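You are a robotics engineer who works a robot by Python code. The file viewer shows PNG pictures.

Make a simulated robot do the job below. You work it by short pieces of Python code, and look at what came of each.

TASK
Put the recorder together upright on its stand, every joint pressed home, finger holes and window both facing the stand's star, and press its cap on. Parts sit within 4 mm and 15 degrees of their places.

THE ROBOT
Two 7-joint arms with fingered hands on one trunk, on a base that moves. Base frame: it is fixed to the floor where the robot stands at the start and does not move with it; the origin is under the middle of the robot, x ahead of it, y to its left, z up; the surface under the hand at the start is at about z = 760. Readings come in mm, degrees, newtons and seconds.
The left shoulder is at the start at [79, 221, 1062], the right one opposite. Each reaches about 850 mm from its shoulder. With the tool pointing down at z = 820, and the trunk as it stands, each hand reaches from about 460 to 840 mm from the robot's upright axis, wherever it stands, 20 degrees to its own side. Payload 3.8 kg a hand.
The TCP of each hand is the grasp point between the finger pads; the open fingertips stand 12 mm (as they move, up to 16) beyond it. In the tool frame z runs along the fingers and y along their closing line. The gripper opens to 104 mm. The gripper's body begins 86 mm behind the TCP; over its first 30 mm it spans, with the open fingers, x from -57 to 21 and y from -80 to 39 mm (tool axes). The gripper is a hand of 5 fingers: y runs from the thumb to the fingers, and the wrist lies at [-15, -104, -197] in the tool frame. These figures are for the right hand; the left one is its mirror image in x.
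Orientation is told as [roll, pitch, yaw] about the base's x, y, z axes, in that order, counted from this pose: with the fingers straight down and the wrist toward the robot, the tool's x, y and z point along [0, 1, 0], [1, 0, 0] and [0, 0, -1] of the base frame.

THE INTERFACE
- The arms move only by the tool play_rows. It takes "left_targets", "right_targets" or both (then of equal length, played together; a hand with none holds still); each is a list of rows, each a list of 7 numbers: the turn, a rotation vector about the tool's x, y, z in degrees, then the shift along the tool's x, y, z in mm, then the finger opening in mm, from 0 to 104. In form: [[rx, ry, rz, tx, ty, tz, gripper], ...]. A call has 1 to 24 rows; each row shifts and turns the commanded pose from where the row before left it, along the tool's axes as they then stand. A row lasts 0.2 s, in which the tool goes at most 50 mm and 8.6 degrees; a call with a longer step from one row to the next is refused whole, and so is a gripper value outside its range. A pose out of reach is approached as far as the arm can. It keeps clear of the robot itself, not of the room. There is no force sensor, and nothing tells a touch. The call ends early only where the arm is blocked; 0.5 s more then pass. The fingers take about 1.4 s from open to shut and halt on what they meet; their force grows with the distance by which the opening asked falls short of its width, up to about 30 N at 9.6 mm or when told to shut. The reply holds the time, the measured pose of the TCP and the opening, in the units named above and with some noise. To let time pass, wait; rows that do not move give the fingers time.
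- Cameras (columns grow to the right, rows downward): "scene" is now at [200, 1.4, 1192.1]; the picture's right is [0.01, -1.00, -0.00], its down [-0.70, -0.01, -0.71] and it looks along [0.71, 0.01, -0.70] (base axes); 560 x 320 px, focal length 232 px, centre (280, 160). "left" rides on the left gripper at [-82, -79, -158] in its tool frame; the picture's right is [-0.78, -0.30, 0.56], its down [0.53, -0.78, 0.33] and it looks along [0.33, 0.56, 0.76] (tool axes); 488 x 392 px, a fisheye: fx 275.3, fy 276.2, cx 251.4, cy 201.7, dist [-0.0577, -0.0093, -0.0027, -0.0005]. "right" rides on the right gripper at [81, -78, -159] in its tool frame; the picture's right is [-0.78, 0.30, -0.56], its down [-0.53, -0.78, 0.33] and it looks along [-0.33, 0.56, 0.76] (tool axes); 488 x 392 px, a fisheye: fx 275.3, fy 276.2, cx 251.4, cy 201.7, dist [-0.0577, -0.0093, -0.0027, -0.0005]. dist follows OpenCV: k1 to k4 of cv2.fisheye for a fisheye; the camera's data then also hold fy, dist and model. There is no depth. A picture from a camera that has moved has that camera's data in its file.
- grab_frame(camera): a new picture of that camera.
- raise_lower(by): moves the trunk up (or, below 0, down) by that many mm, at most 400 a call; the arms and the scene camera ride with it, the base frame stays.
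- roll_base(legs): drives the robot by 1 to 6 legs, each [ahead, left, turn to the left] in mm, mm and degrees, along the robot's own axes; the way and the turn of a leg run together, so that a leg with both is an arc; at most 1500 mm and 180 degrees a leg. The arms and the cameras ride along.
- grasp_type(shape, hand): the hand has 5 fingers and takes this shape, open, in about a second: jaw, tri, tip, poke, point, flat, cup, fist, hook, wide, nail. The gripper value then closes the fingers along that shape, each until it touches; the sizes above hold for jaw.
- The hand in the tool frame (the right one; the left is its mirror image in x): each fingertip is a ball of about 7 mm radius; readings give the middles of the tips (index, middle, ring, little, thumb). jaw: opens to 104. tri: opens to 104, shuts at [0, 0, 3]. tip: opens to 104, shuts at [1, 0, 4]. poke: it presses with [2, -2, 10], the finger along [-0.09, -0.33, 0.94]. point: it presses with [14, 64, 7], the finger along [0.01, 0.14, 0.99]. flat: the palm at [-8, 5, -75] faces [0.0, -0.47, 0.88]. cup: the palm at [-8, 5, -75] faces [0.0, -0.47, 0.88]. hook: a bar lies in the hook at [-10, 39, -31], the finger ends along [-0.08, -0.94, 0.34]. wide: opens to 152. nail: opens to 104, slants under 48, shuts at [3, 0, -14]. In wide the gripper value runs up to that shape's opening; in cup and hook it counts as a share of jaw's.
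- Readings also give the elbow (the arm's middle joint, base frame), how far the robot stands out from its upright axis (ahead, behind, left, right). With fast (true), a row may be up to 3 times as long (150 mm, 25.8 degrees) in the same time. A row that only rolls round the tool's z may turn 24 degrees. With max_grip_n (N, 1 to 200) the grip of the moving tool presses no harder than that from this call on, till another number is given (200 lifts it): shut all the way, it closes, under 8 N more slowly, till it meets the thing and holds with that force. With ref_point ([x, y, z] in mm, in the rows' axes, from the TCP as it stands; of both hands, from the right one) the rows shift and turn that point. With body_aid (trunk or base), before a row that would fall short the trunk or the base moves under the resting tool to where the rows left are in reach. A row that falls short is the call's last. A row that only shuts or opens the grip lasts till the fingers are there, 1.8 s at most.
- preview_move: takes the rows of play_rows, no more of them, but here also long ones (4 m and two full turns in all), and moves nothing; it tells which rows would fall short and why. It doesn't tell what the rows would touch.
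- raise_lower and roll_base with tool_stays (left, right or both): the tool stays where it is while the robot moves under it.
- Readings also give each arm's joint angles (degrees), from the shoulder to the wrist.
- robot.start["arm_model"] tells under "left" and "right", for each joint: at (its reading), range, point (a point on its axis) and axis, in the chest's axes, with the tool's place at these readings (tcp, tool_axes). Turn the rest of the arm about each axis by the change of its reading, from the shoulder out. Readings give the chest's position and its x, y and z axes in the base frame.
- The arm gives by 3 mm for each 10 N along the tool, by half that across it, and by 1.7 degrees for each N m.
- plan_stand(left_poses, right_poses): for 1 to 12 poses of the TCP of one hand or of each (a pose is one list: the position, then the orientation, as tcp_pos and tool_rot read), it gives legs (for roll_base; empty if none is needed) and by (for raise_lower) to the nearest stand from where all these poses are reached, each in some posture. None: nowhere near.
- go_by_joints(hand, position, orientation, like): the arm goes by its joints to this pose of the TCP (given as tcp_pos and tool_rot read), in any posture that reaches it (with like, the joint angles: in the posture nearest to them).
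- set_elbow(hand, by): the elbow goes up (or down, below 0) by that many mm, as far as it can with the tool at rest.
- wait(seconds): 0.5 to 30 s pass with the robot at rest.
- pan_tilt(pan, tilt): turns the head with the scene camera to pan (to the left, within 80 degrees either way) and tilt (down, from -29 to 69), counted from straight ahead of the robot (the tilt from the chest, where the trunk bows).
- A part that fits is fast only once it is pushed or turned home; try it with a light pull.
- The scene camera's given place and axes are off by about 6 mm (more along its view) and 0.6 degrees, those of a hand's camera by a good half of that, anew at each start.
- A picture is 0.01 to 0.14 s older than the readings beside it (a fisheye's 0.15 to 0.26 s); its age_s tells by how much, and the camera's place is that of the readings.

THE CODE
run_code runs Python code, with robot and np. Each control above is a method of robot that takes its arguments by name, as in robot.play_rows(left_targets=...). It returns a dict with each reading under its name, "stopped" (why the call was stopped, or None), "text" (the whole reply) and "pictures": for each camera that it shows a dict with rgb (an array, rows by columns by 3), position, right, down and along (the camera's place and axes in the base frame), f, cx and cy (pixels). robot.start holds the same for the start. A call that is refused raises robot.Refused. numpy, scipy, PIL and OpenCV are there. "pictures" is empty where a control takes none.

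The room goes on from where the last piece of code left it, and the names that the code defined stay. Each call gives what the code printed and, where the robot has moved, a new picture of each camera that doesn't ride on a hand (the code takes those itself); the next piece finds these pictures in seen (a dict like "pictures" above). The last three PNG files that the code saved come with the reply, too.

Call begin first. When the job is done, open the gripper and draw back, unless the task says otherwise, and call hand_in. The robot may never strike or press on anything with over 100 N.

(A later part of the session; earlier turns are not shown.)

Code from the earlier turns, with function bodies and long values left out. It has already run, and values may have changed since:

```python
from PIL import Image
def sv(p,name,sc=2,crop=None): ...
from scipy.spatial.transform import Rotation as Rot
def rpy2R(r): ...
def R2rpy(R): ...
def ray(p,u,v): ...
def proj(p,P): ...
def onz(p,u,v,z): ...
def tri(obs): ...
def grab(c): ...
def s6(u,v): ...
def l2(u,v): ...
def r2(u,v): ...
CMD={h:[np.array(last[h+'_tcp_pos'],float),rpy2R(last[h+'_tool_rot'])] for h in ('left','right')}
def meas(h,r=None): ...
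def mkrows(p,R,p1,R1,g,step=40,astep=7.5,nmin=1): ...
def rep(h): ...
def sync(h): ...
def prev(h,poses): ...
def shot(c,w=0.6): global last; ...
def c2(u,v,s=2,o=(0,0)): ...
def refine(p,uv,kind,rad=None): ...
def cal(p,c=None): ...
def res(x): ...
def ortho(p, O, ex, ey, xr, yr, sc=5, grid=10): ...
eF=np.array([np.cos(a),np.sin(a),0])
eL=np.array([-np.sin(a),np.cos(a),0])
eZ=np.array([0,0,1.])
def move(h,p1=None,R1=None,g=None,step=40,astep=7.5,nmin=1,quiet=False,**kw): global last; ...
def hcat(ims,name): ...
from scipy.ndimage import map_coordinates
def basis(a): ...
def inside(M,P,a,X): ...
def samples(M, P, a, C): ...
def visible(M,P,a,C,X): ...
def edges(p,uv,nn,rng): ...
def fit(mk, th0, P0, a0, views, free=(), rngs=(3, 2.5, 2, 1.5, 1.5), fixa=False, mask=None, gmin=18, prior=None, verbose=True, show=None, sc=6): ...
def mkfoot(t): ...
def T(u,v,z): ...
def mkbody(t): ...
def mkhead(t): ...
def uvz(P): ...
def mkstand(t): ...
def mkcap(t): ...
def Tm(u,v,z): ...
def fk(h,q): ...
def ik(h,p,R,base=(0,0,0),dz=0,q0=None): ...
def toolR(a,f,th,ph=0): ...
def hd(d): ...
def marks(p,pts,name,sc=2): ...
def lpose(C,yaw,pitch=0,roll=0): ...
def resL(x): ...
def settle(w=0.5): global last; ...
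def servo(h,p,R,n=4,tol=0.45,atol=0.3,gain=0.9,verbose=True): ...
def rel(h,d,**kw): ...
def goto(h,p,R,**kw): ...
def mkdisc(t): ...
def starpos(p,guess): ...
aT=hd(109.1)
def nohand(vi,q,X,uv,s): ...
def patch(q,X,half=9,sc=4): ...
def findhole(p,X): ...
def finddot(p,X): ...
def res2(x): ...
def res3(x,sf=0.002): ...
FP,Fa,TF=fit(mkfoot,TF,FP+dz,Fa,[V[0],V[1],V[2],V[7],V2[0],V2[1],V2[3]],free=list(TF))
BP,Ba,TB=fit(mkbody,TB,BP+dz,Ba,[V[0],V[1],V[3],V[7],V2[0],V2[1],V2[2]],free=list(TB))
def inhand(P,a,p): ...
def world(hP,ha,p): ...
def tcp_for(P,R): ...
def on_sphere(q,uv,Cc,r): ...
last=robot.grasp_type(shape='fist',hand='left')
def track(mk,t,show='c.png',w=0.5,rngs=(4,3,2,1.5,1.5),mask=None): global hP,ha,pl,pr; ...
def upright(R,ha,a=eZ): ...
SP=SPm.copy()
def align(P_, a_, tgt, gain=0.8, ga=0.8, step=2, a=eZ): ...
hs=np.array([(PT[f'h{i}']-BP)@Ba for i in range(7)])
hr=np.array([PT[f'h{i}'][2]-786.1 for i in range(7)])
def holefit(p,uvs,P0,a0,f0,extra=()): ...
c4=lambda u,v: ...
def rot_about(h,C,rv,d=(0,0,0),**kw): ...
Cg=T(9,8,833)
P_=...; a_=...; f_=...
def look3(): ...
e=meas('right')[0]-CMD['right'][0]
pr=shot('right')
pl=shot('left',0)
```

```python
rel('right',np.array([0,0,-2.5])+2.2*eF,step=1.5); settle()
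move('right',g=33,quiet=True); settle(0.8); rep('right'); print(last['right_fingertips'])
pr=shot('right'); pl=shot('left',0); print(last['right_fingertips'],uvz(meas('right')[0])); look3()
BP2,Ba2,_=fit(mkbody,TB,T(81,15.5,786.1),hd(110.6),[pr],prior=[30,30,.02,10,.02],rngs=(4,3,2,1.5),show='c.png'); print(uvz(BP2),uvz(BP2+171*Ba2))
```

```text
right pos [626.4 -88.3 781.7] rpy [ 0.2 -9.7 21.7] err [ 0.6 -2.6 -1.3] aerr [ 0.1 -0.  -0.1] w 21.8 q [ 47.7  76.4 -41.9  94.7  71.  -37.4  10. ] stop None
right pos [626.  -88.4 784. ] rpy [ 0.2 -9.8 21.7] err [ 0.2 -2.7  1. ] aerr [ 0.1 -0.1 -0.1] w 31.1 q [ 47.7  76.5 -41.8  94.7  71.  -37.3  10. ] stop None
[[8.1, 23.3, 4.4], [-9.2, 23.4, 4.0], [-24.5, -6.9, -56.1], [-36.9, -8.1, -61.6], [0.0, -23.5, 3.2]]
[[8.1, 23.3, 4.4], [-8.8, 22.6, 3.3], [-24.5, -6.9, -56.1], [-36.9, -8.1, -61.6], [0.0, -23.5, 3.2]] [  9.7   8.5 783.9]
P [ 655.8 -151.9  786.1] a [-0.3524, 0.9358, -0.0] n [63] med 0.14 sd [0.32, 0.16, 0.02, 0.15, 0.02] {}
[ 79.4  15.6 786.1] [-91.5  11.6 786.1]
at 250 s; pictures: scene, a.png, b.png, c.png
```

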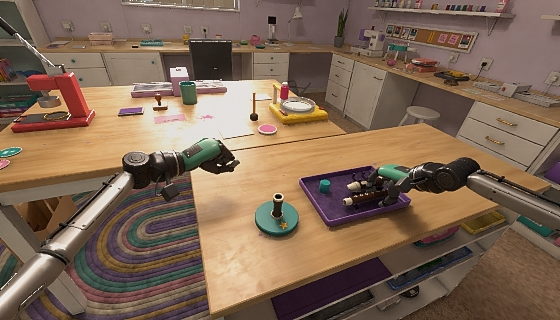

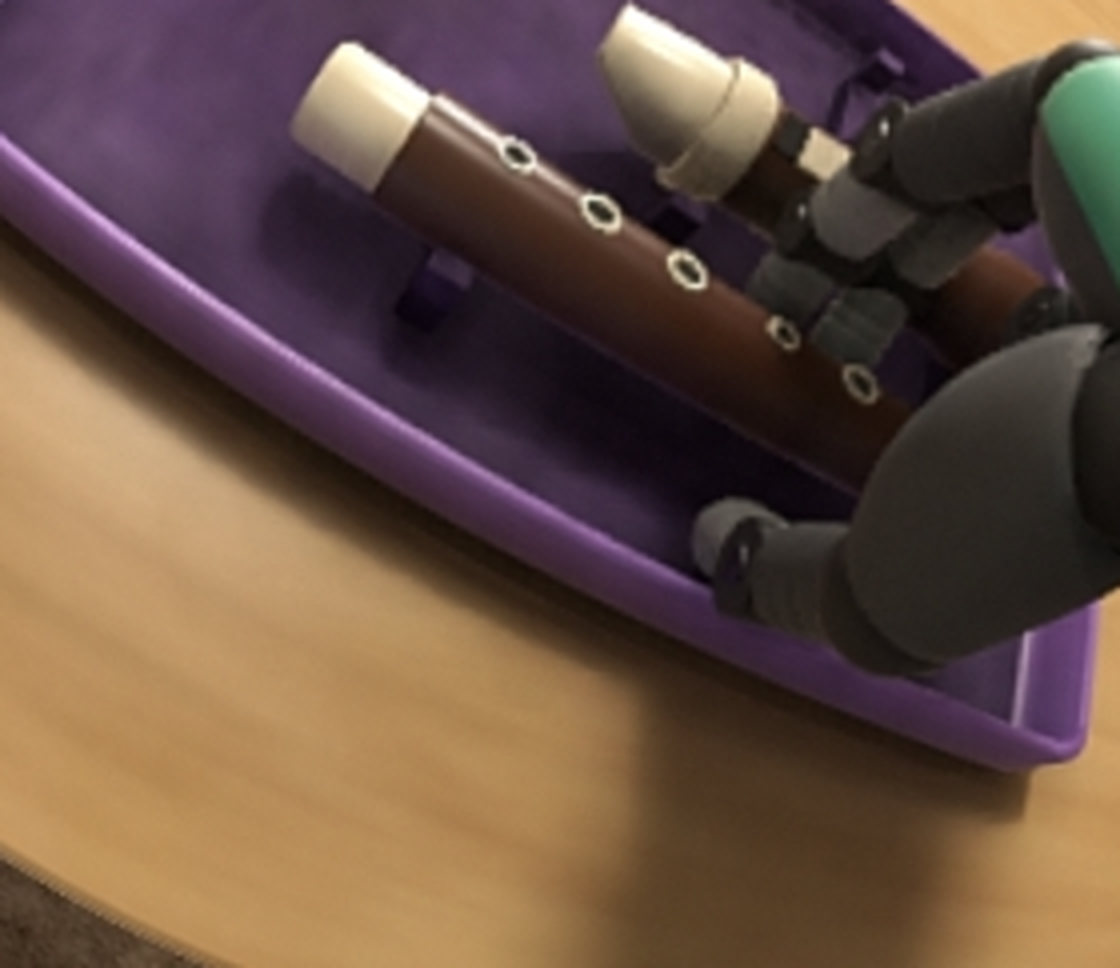

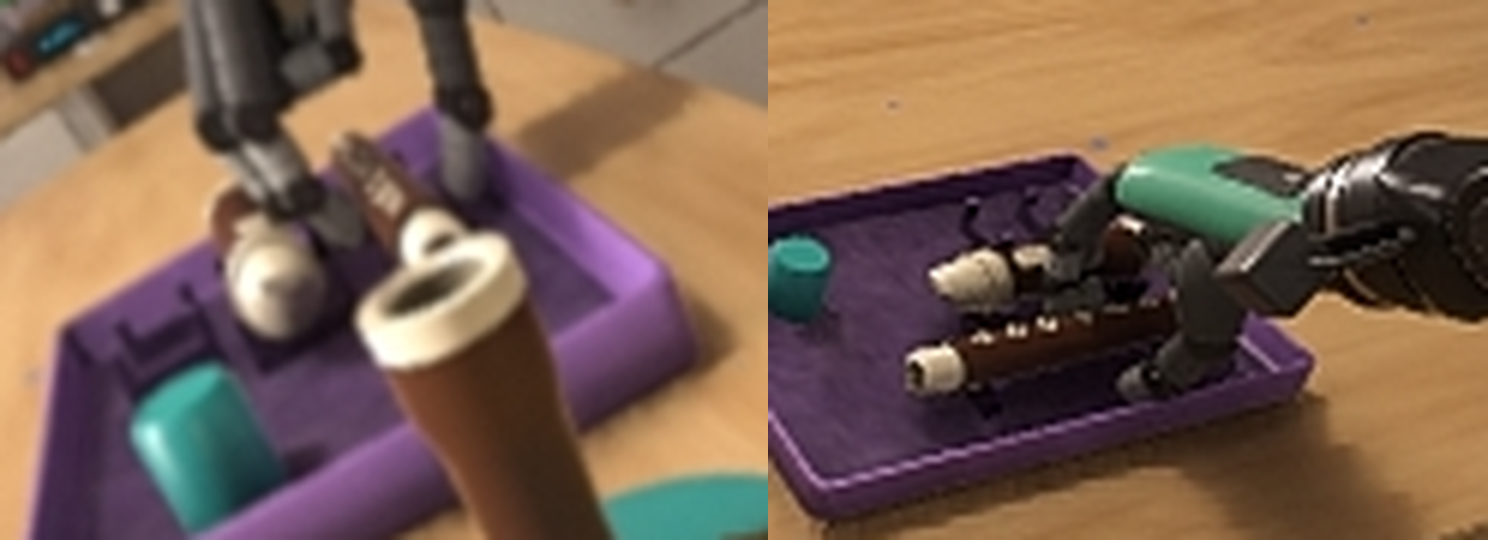

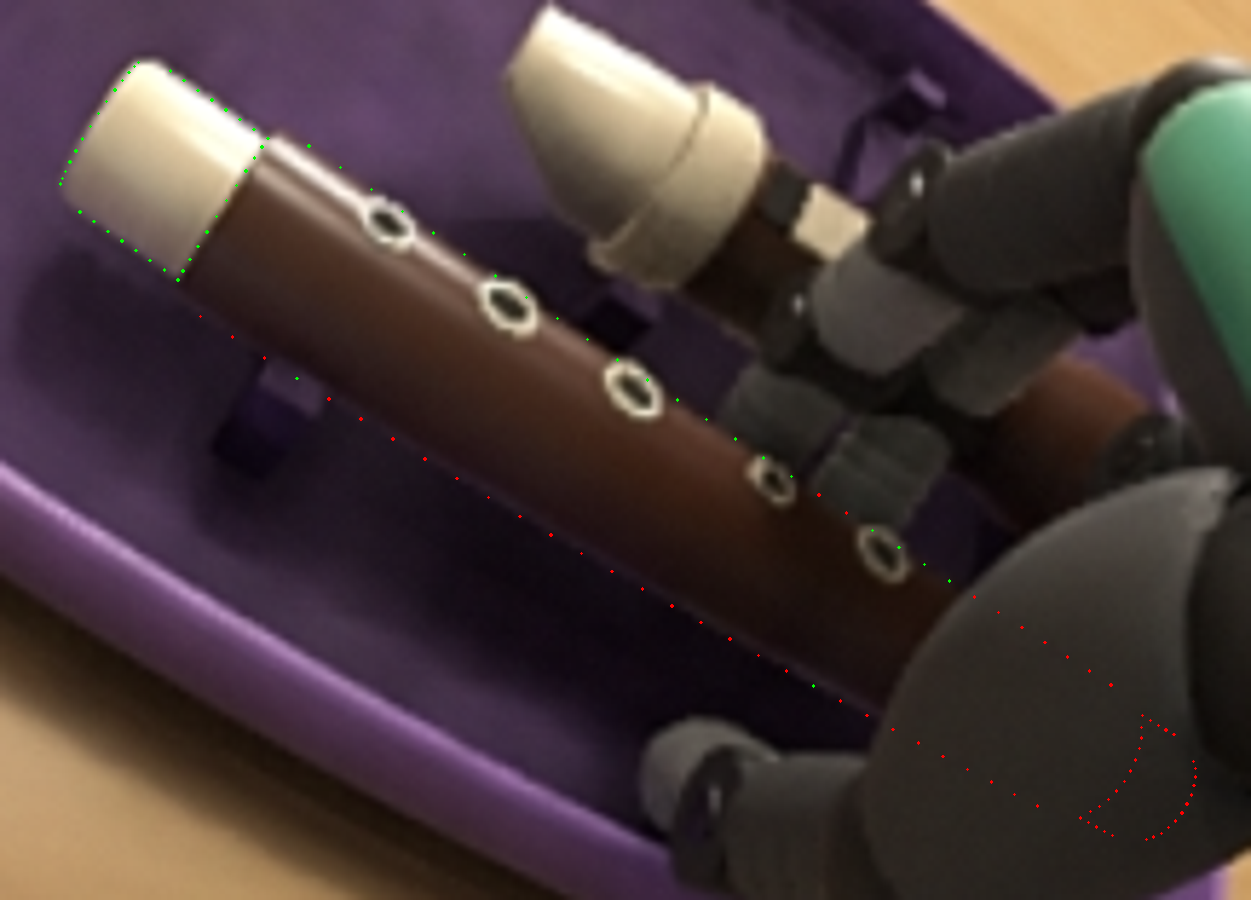

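```python
rel('right',np.array([0,0,4.8])+1.0*eF,step=2.5); settle()
p,R=meas('right'); x=R.T@(BP2+70*Ba2-p); print('body in tool',x)
if abs(x[2]-3)>1.2:
    rel('right',[0,0,-0.7*(x[2]-3)],step=2); settle(); p,R=meas('right'); x=R.T@(BP2+70*Ba2-p); print('body in tool',x)
assert abs(x[2]-3)<1.8
move('right',g=0,max_grip_n=14); settle(0.8); rep('right'); print(last['right_fingertips'])
pr=shot('right'); pl=shot('left',0); look3()
P_,a_,_=fit(mkbody,TB,BP2,Ba2,[pr],prior=[3,3,.1,1,.1]); hP,ha=inhand(P_,a_,pr); print(hP+70*ha,ha*100)
```

```text
right pos [626.3 -87.1 788.4] rpy [ 0.3 -9.8 21.6] err [-0.4 -1.7  0.6] aerr [ 0.2 -0.1 -0.2] w 36.0 q [ 48.2  76.4 -41.5  94.8  71.1 -38.1  10. ] stop None
body in tool [-0.9  1.9  3.6]
right pos [628.4 -86.6 789.1] rpy [ 0.3 -9.8 21.7] err [ 1.7 -1.2  1.3] aerr [ 0.2 -0.1 -0.1] w 19.8 q [ 48.3  76.3 -41.5  94.7  71.2 -38.3   9.9] stop None
right pos [628.4 -86.5 789.1] rpy [ 0.3 -9.8 21.7] err [ 1.7 -1.1  1.3] aerr [ 0.2 -0.1 -0.1] w 19.3 q [ 48.3  76.3 -41.5  94.7  71.2 -38.3   9.9] stop None
[[8.1, 19.9, 3.6], [-8.5, 18.8, 3.8], [-24.7, -4.4, -64.7], [-37.3, -6.3, -70.3], [0.3, -10.5, 2.8]]
P [ 658.1 -150.8  786.1] a [-0.3539, 0.9353, -0.0] n [65] med 0.17 sd [0.4, 0.19, 0.1, 0.18, 0.1] {}
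[-0.7  4.4  3.8] [100.    1.7   0.8]
at 254 s; pictures: scene, a.png, b.png
```

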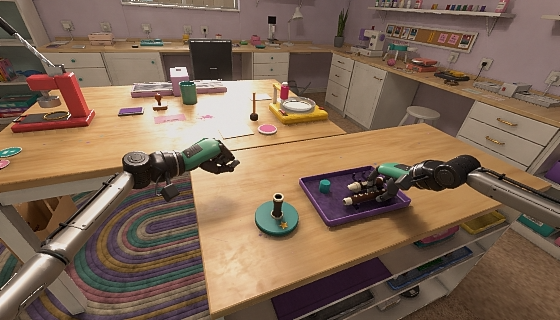

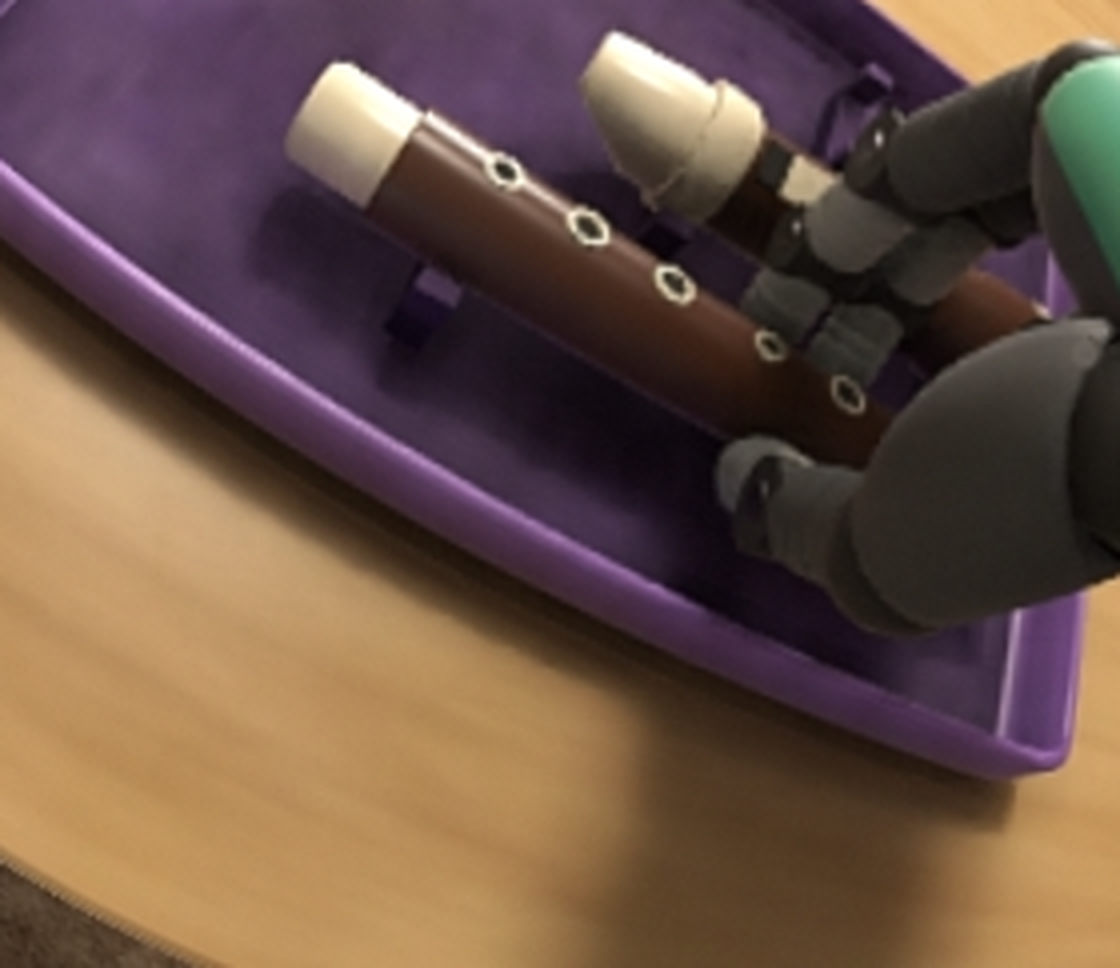

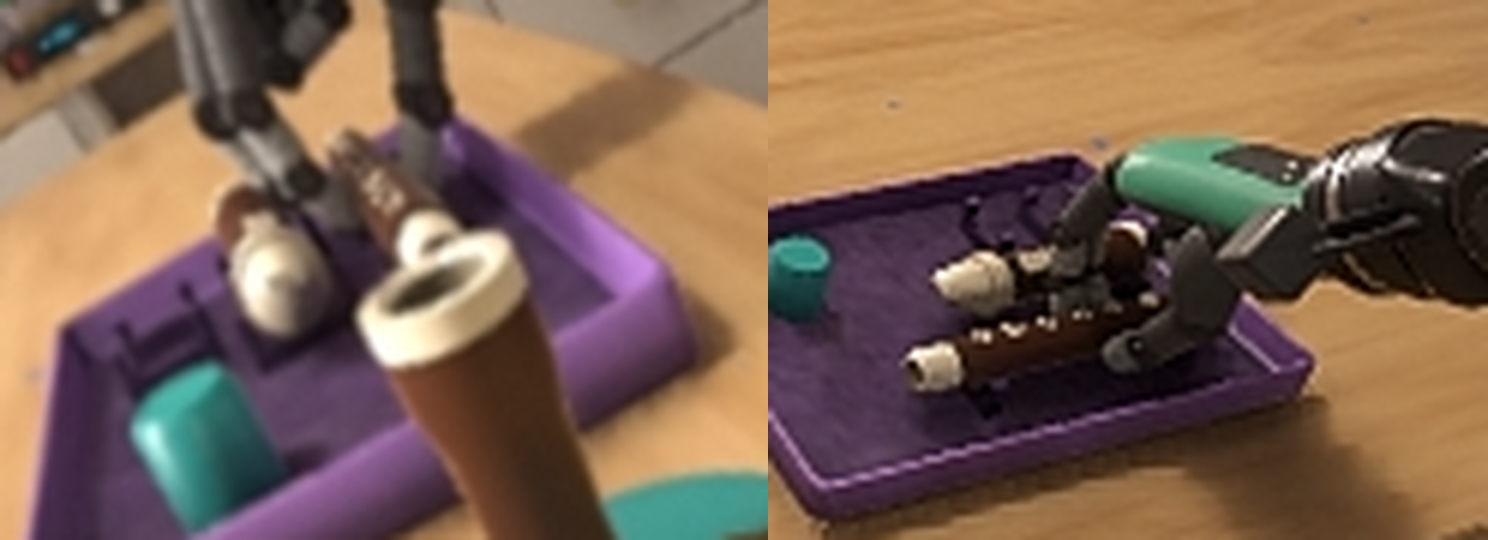

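```python
prG=pr
rel('right',np.array([0,0,14]),step=3.5)
pr=shot('right'); pl=shot('left',0); look3(); print(last['right_fingertips'],last['right_grip_width'])
P_,a_,_=fit(mkbody,TB,*world(hP,ha,pr),[pr],prior=[1,1,1,3,3],show='c.png'); x=inhand(P_,a_,pr); print(x[0]+70*x[1],x[1]*100)
```

```text
right pos [628.1 -87.4 803. ] rpy [ 0.3 -9.8 21.6] err [ 1.4 -2.   1.2] aerr [ 0.2 -0.1 -0.2] w 19.2 q [ 49.2  76.9 -40.7  95.4  71.9 -39.9   9.8] stop None
[[8.1, 19.9, 3.6], [-8.5, 18.8, 3.8], [-24.7, -4.4, -64.7], [-37.1, -6.1, -70.9], [0.3, -10.5, 2.8]] 19.2
P [ 665.3 -146.5  791.5] a [-0.3865, 0.9218, 0.03] n [84] med 0.28 sd [1.67, 0.95, 2.62, 0.69, 0.95] {}
[ 1.   9.6 11.1] [100.   -1.5  -2.8]
at 256 s; pictures: scene, a.png, b.png, c.png
```

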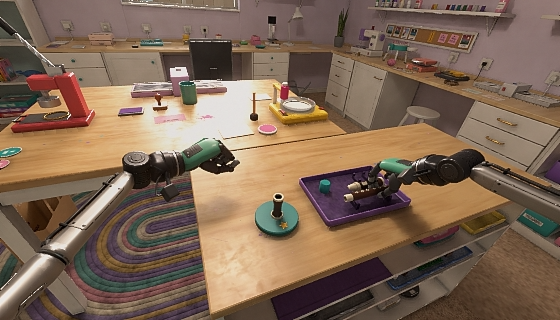

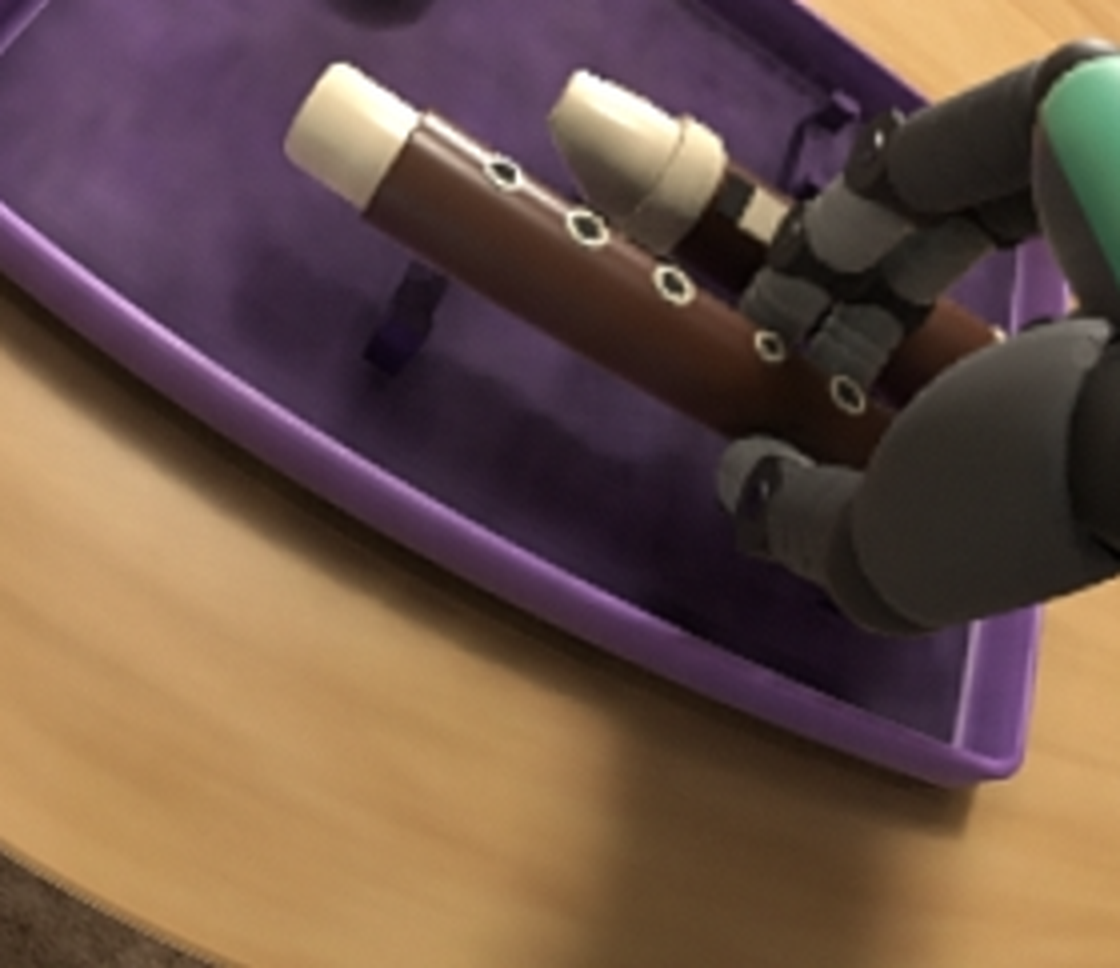

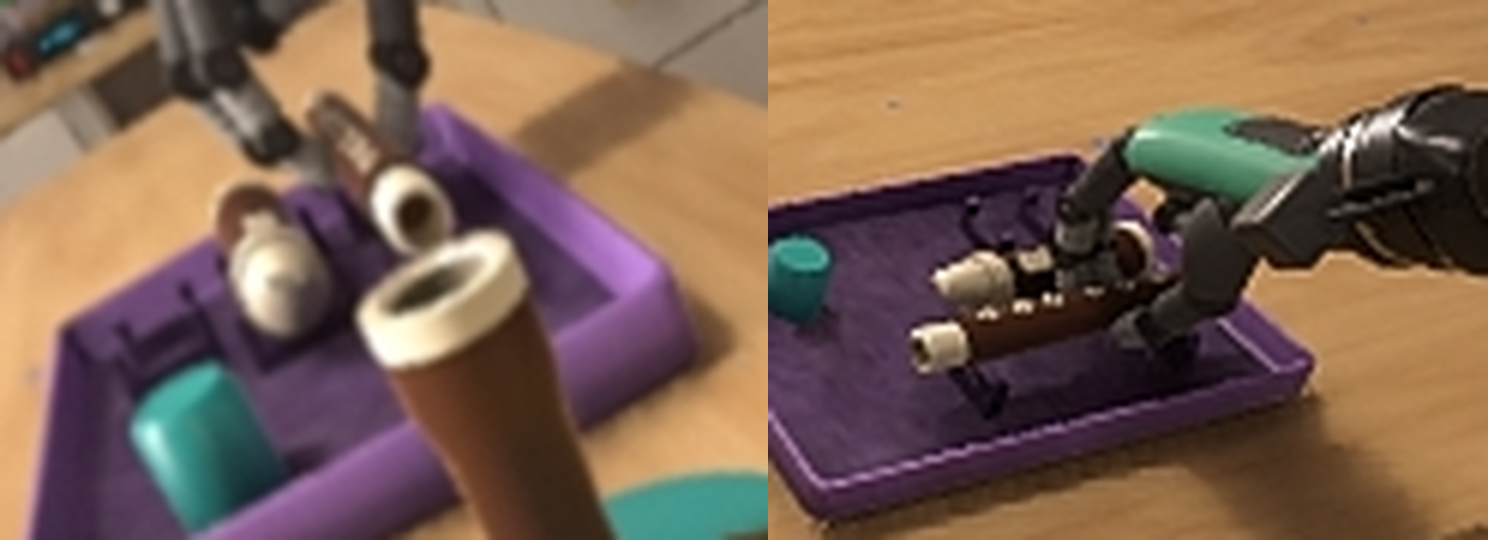

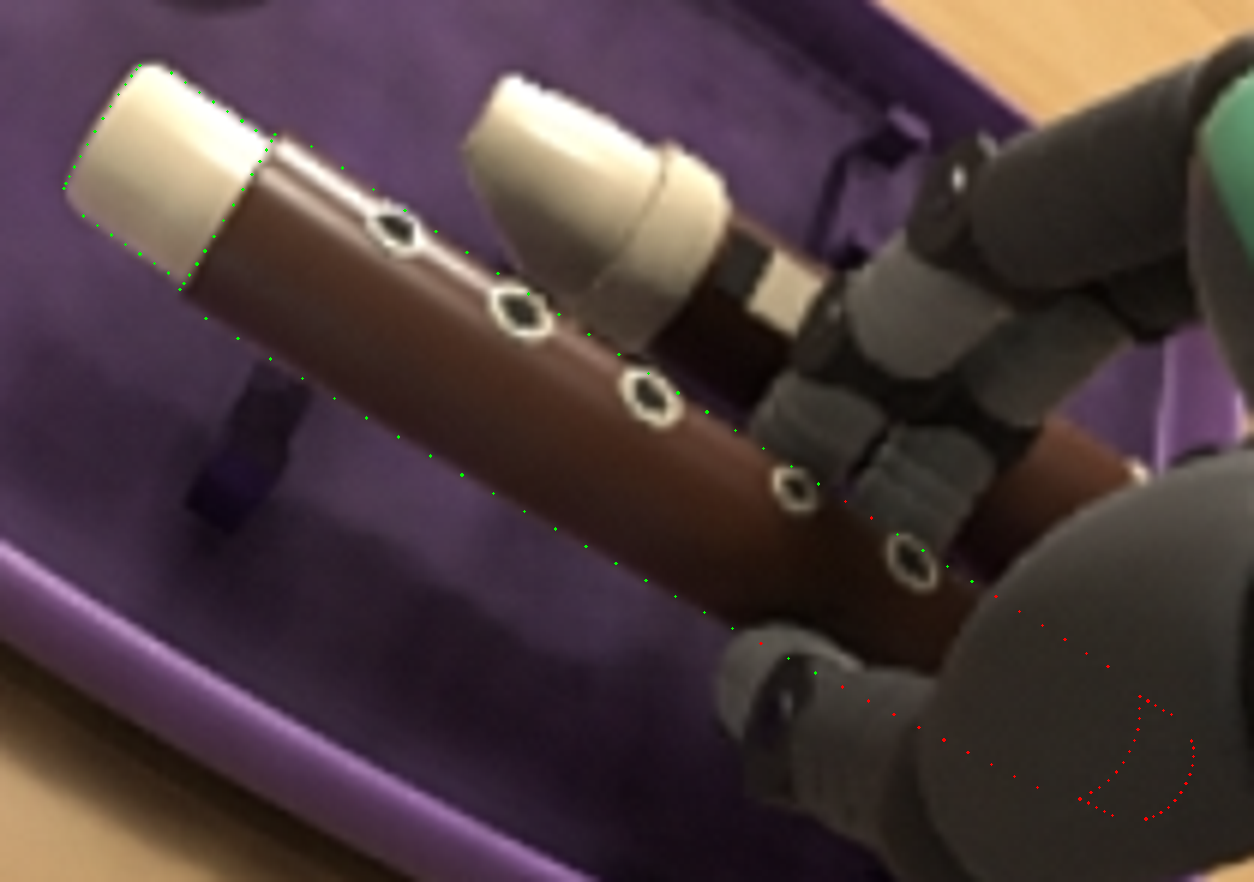

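```python
def holedir(p,P,a,idx=(0,1,2,3),f0=None):
    # angle search: ring response round the axis
    q=cal(p); e1=f0-a*(f0@a); e1/=np.linalg.norm(e1); e2=np.cross(a,e1); g=np.minimum(q['rgb'][...,2].astype(float),170); best=[]
    t=np.linspace(0,2*np.pi,24,endpoint=False)
    for i in idx:
        sc=np.zeros((81,17)); phs=np.linspace(-40,40,81); dss=np.linspace(-4,4,17)
        for j,ph in enumerate(np.radians(phs)):
            for k,ds in enumerate(dss):
                def ring(rr):
                    an=ph+rr*np.sin(t)/hr[i]; X=P+(hs[i]+ds+rr*np.cos(t))[:,None]*a+hr[i]*(np.cos(an)[:,None]*e1+np.sin(an)[:,None]*e2)
                    uv=proj(q,X); return map_coordinates(g,[uv[:,1],uv[:,0]],order=1).mean()
                sc[j,k]=ring(2.9)-ring(1.0)
        j,k=np.unravel_index(sc.argmax(),sc.shape); best.append((phs[j],dss[k],round(sc.max())))
    ph=np.radians(np.median([b[0] for b in best])); return np.cos(ph)*e1+np.sin(ph)*e2,best
Pw,aw=world(hP,ha,pr); f_,b=holedir(pr,Pw,aw,f0=eZ); print(b); hf=pr['tR'].T@f_; print(hf*100)
def R_for(a,f):
    A=np.array([ha,hf-ha*(hf@ha)]);A[1]/=np.linalg.norm(A[1]);A=np.vstack([A,np.cross(A[0],A[1])])
    B=np.array([a,f,np.cross(a,f)]); return B.T@A
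RP=R_for(eZ,hd(210.5)); print(R2rpy(RP),RP[:,2])
W1=(np.array([625,-60,930.]),meas('right')[1]); W2=(np.array([590,20,950.]),toolR(aT,eZ,40,0)); W3=(tcp_for(np.r_[SP[:2],875]-50*eL,RP),RP); W4=(tcp_for(np.r_[SP[:2],850],RP),RP); W5=(tcp_for(np.r_[SP[:2],820],RP),RP)
prev('right',[W1,W2,W3,W4,W5]); print(ik('right',*W5,q0=[40,20,-45,120,-40,-90,150]))
```

```text
[(np.float64(23.0), np.float64(1.5), 107), (np.float64(21.0), np.float64(1.5), 87), (np.float64(23.0), np.float64(1.5), 87), (np.float64(33.0), np.float64(0.5), 50)]
[ -0.2  54.2 -84.1]
[ 90.5  -1.  -92.3] [ 1. -0.  0.]
every row is in reach
right fingertips at the last pose, as now bent (base frame): [[547.0, 171.0, 900.0], [547.0, 172.0, 883.0], [479.0, 198.0, 866.0], [473.0, 199.0, 854.0], [546.0, 202.0, 892.0]]
(array([ 31. ,  -5.4, -38.7,  92.4, -85.4, -93.6, 160.5]), np.float64(0.008129653306903701), array([163.2,  45.4, 793.7]), array([350.2, 304.8, 872.3]))
at 256 s; pictures: scene
```

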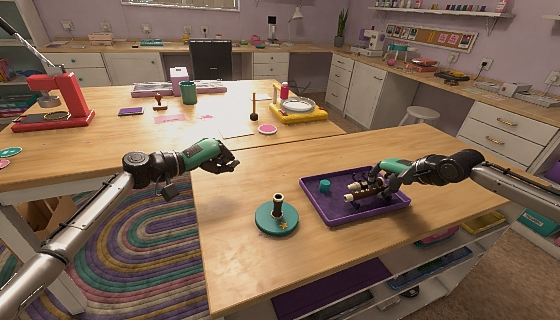

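```python
ok=move('right',[628,-87,860],step=12) and move('right',*W1,step=20) and move('right',*W2,step=25,astep=6) and move('right',*W3,step=25,astep=6)
print(last['right_elbow'],last['right_fingertips'])
pr=shot('right');pl=shot('left',0); sv(pr,'a.png',2); sv(pl,'b.png',2)
```

```text
right pos [627.9 -88.1 862.2] rpy [ 0.2 -9.8 21.6] err [-0.1 -1.1  2.2] aerr [ 0.1 -0.1 -0.2] w 19.2 q [ 53.7  78.4 -37.2  97.1  75.4 -47.7   8.7] stop None
right pos [624.5 -61.9 930.3] rpy [ 0.4 -9.9 21.5] err [-0.5 -1.9  0.3] aerr [ 0.1 -0.1 -0.1] w 19.2 q [ 64.9  75.5 -37.5  99.3  74.1 -59.3  12.6] stop None
right pos [590.8  17.  951.6] rpy [-39.7  -0.2  18.9] err [ 0.8 -3.   1.6] aerr [ 0.3 -0.1 -0.2] w 19.2 q [  82.2   51.4  -55.8  110.5   28.9 -101.4   19.4] stop None
right pos [560.  143.4 946.3] rpy [ 90.6  -1.  -92.4] err [ 0.6 -2.2  0.7] aerr [-0.  -0.1 -0.1] w 18.5 q [  39.9    9.1  -42.7  103.8  -70.2 -101.5  153.2] stop None
[220.0, -12.6, 809.7] [[8.0, 19.2, 2.8], [-7.8, 19.9, 2.4], [-25.9, -3.5, -65.2], [-37.1, -6.1, -70.9], [-0.5, -12.2, 2.7]]
at 267 s; pictures: scene, a.png, b.png
```

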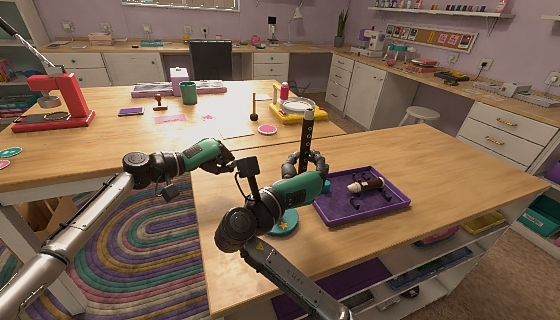

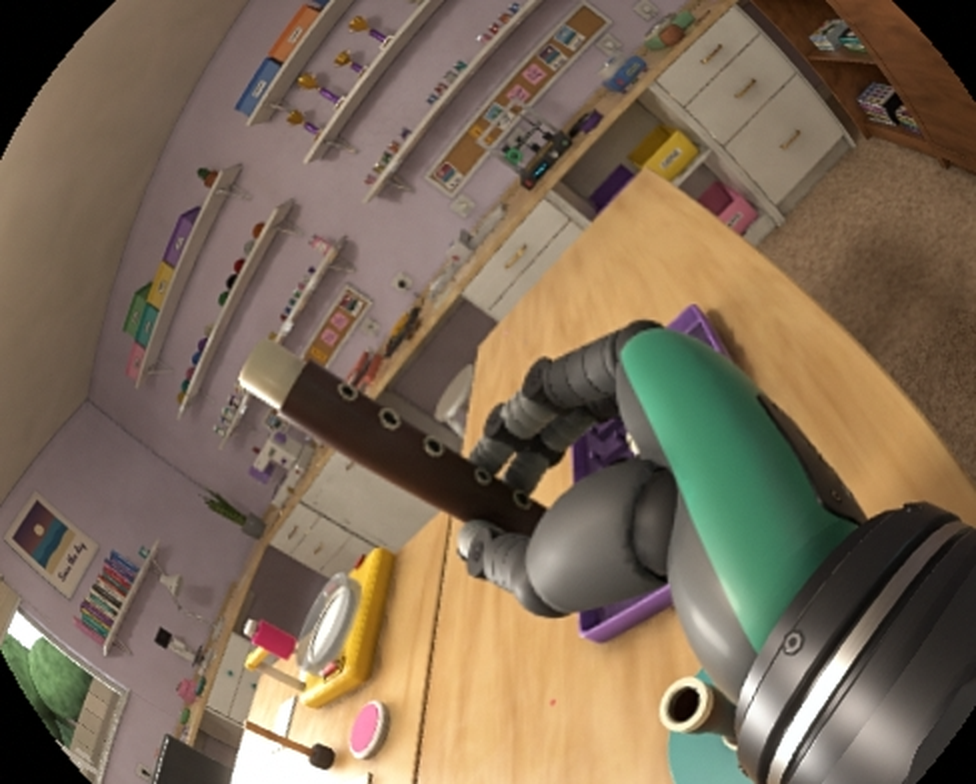

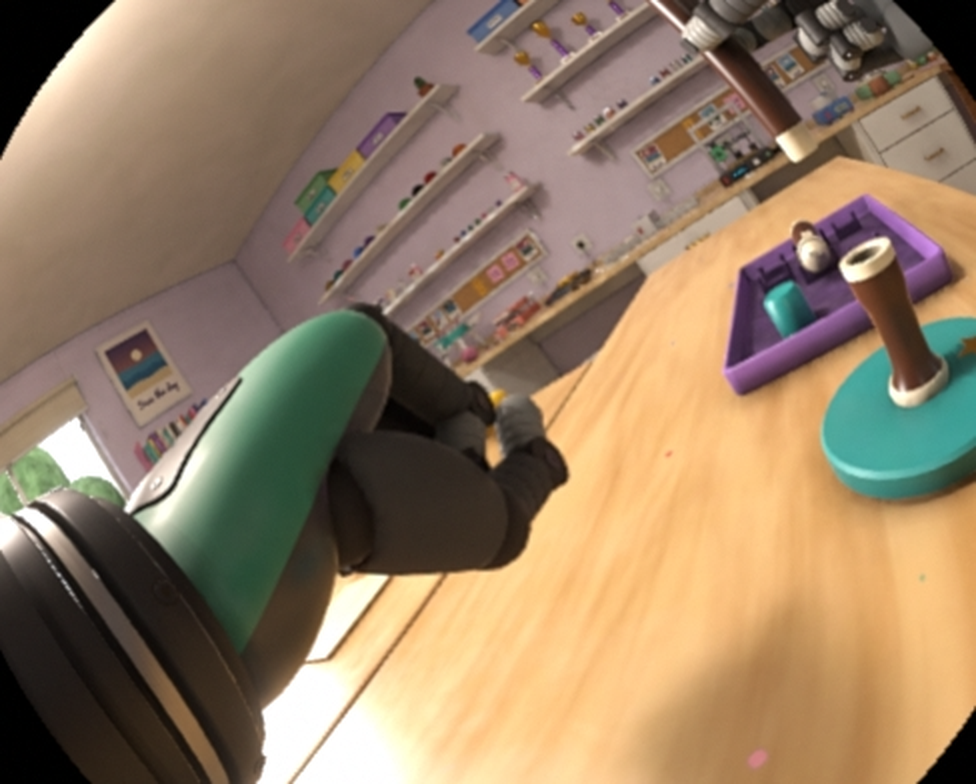

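```python
def bmask(vi,q,X,uv,s): return (s>75) if vi==0 else ((s<55)|(s>85))
P_,a_=track(mkbody,TB,mask=bmask,rngs=(5,4,3,2,1.5,1.5))
FS,fa,_=fit(mkfoot,TF,SP,eZ,[pr,pl],show='b.png',fixa=True,mask=lambda vi,q,X,uv,s:(s>50) if vi==0 else s>-1)
f_,b=holedir(pr,P_,a_,f0=hd(210.5)); print(b,np.degrees(np.arctan2(f_[1],f_[0]))%360)
ps=shot('scene',0); sv(ps,'a.png',9,(270,95,340,195)); print(ps['position'])
```

```text
P [564.1 135.8 876.1] a [0.0418, 0.0171, 0.999] n [57, 49] med 0.36 sd [0.39, 0.69, 0.14, 0.37, 0.55] {}
t 267.7 inhand [-70.1   6.2   3.8] ang [-2.9 -0.1] tilt [2.4 1. ] 18.5
P [547.9 187.9 774.2] a [0.0, 0.0, 1.0] n [40, 101] med 0.28 sd [0.13, 0.17, 0.13, 0.01, 0.01] {}
[(np.float64(-6.0), np.float64(1.0), 61), (np.float64(-10.0), np.float64(0.5), 52), (np.float64(-11.0), np.float64(0.0), 52), (np.float64(-8.0), np.float64(0.0), 33)] 201.5075877940055
[ 144.2  197.5 1211.2]
at 268 s; pictures: scene, c.png, b.png, a.png
```

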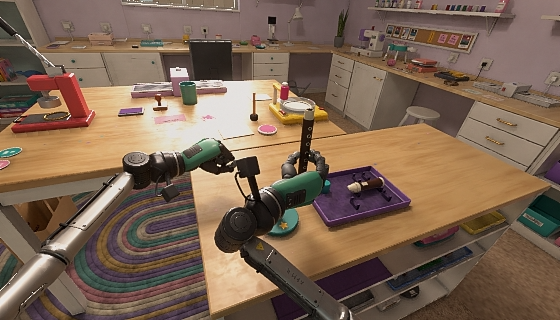

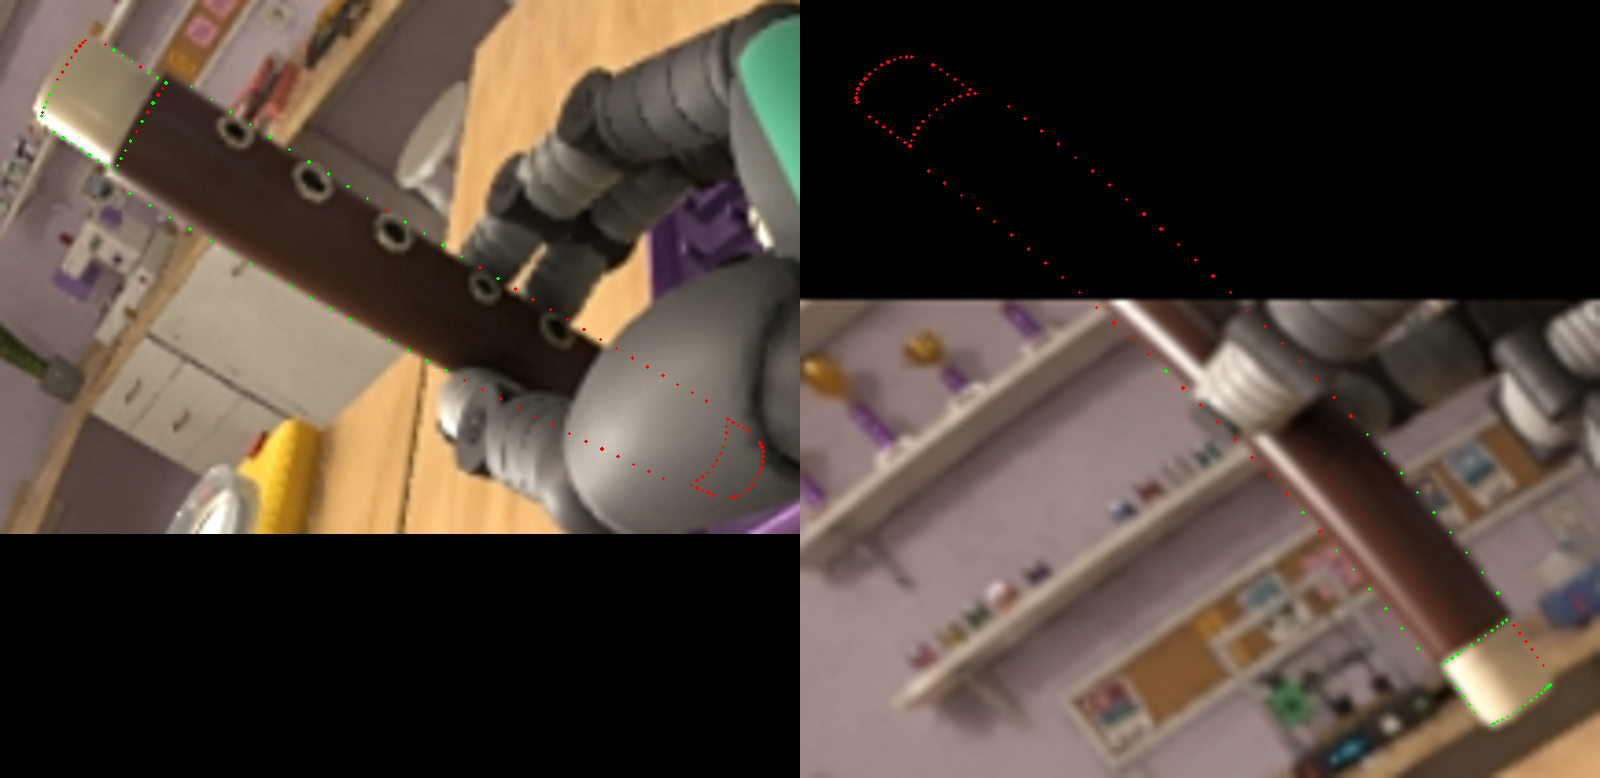

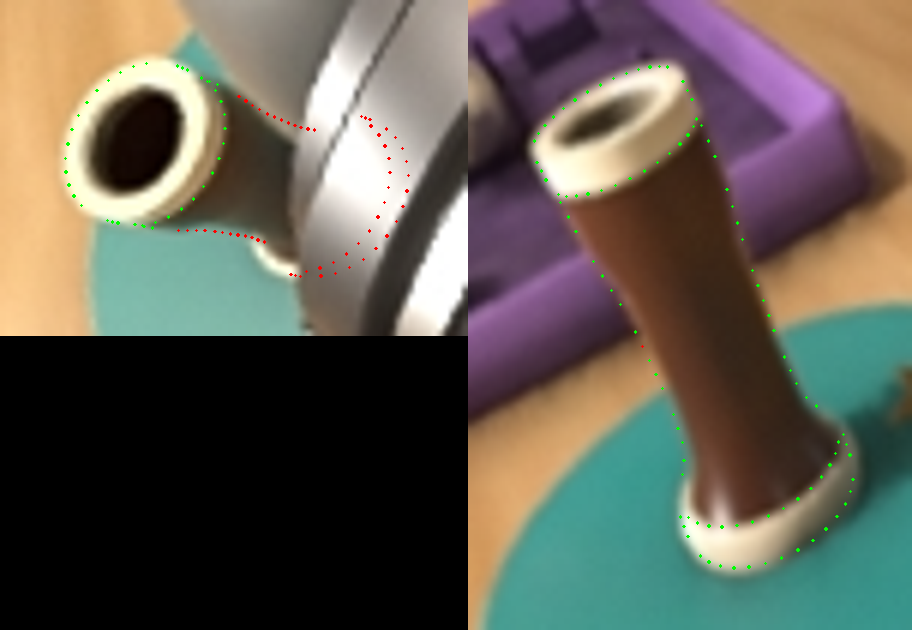

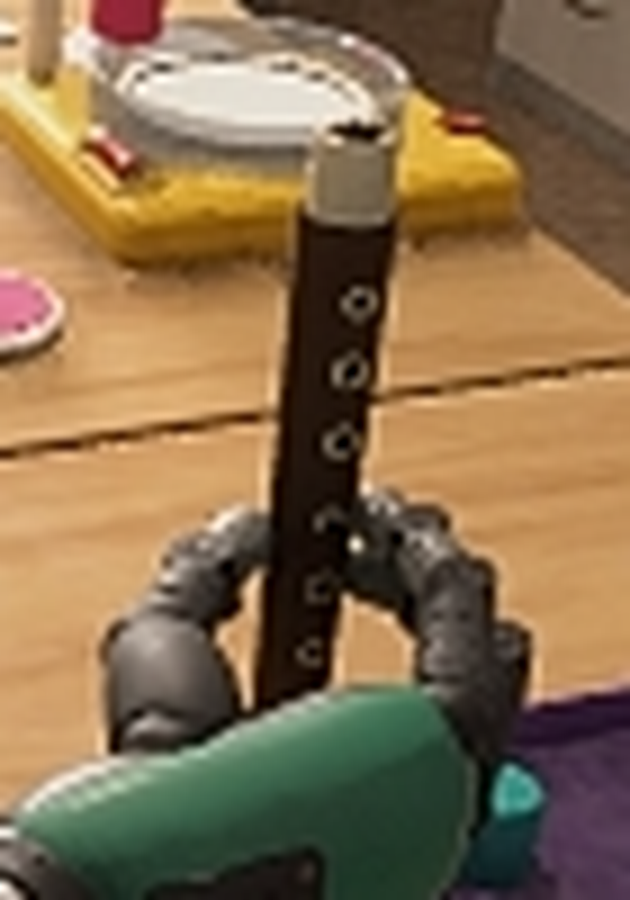

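```python
hf=pr['tR'].T@hd(200.5)
RP=R_for(eZ,hd(210.5)); print(R2rpy(RP))
SK=np.array([547.2,188.0,838.0])
move('right',tcp_for(SK+[0,0,35],RP),RP,step=12,astep=3); move('right',tcp_for(SK+[0,0,12],RP),RP,step=6)
P_,a_=track(mkbody,TB,mask=bmask,rngs=(5,4,3,2,1.5,1.5),w=0.8); print(P_-SK)
ortho(pl,SP,-eF,eZ,(-50,50),(20,170),6).save('a.png'); sv(pr,'b.png',2)
```

```text
[ 92.9   0.1 -82.3]
right pos [540.4 192.3 944.1] rpy [ 93.2  -0.1 -82.4] err [ 1.2 -0.8  1.2] aerr [-0.1 -0.4 -0.1] w 18.5 q [ 37.6   8.8 -47.3 106.5 -70.3 -96.2 156.5] stop None
right pos [540.1 190.4 920. ] rpy [ 93.   -0.2 -82.3] err [ 0.9 -2.7  0.1] aerr [-0.3 -0.2  0. ] w 17.9 q [ 35.7   9.3 -47.8 104.5 -71.1 -95.4 160.1] stop None
P [548.4 191.7 850.9] a [-0.0559, -0.0395, 0.9977] n [67, 59] med 0.29 sd [0.26, 0.52, 0.08, 0.22, 0.3] {}
t 270.9 inhand [-70.   -0.6   4.8] ang [0.5 2. ] tilt [-3.2 -2.3] 17.9
[ 1.2  3.7 12.9]
at 271 s; pictures: scene, c.png, a.png, b.png
```

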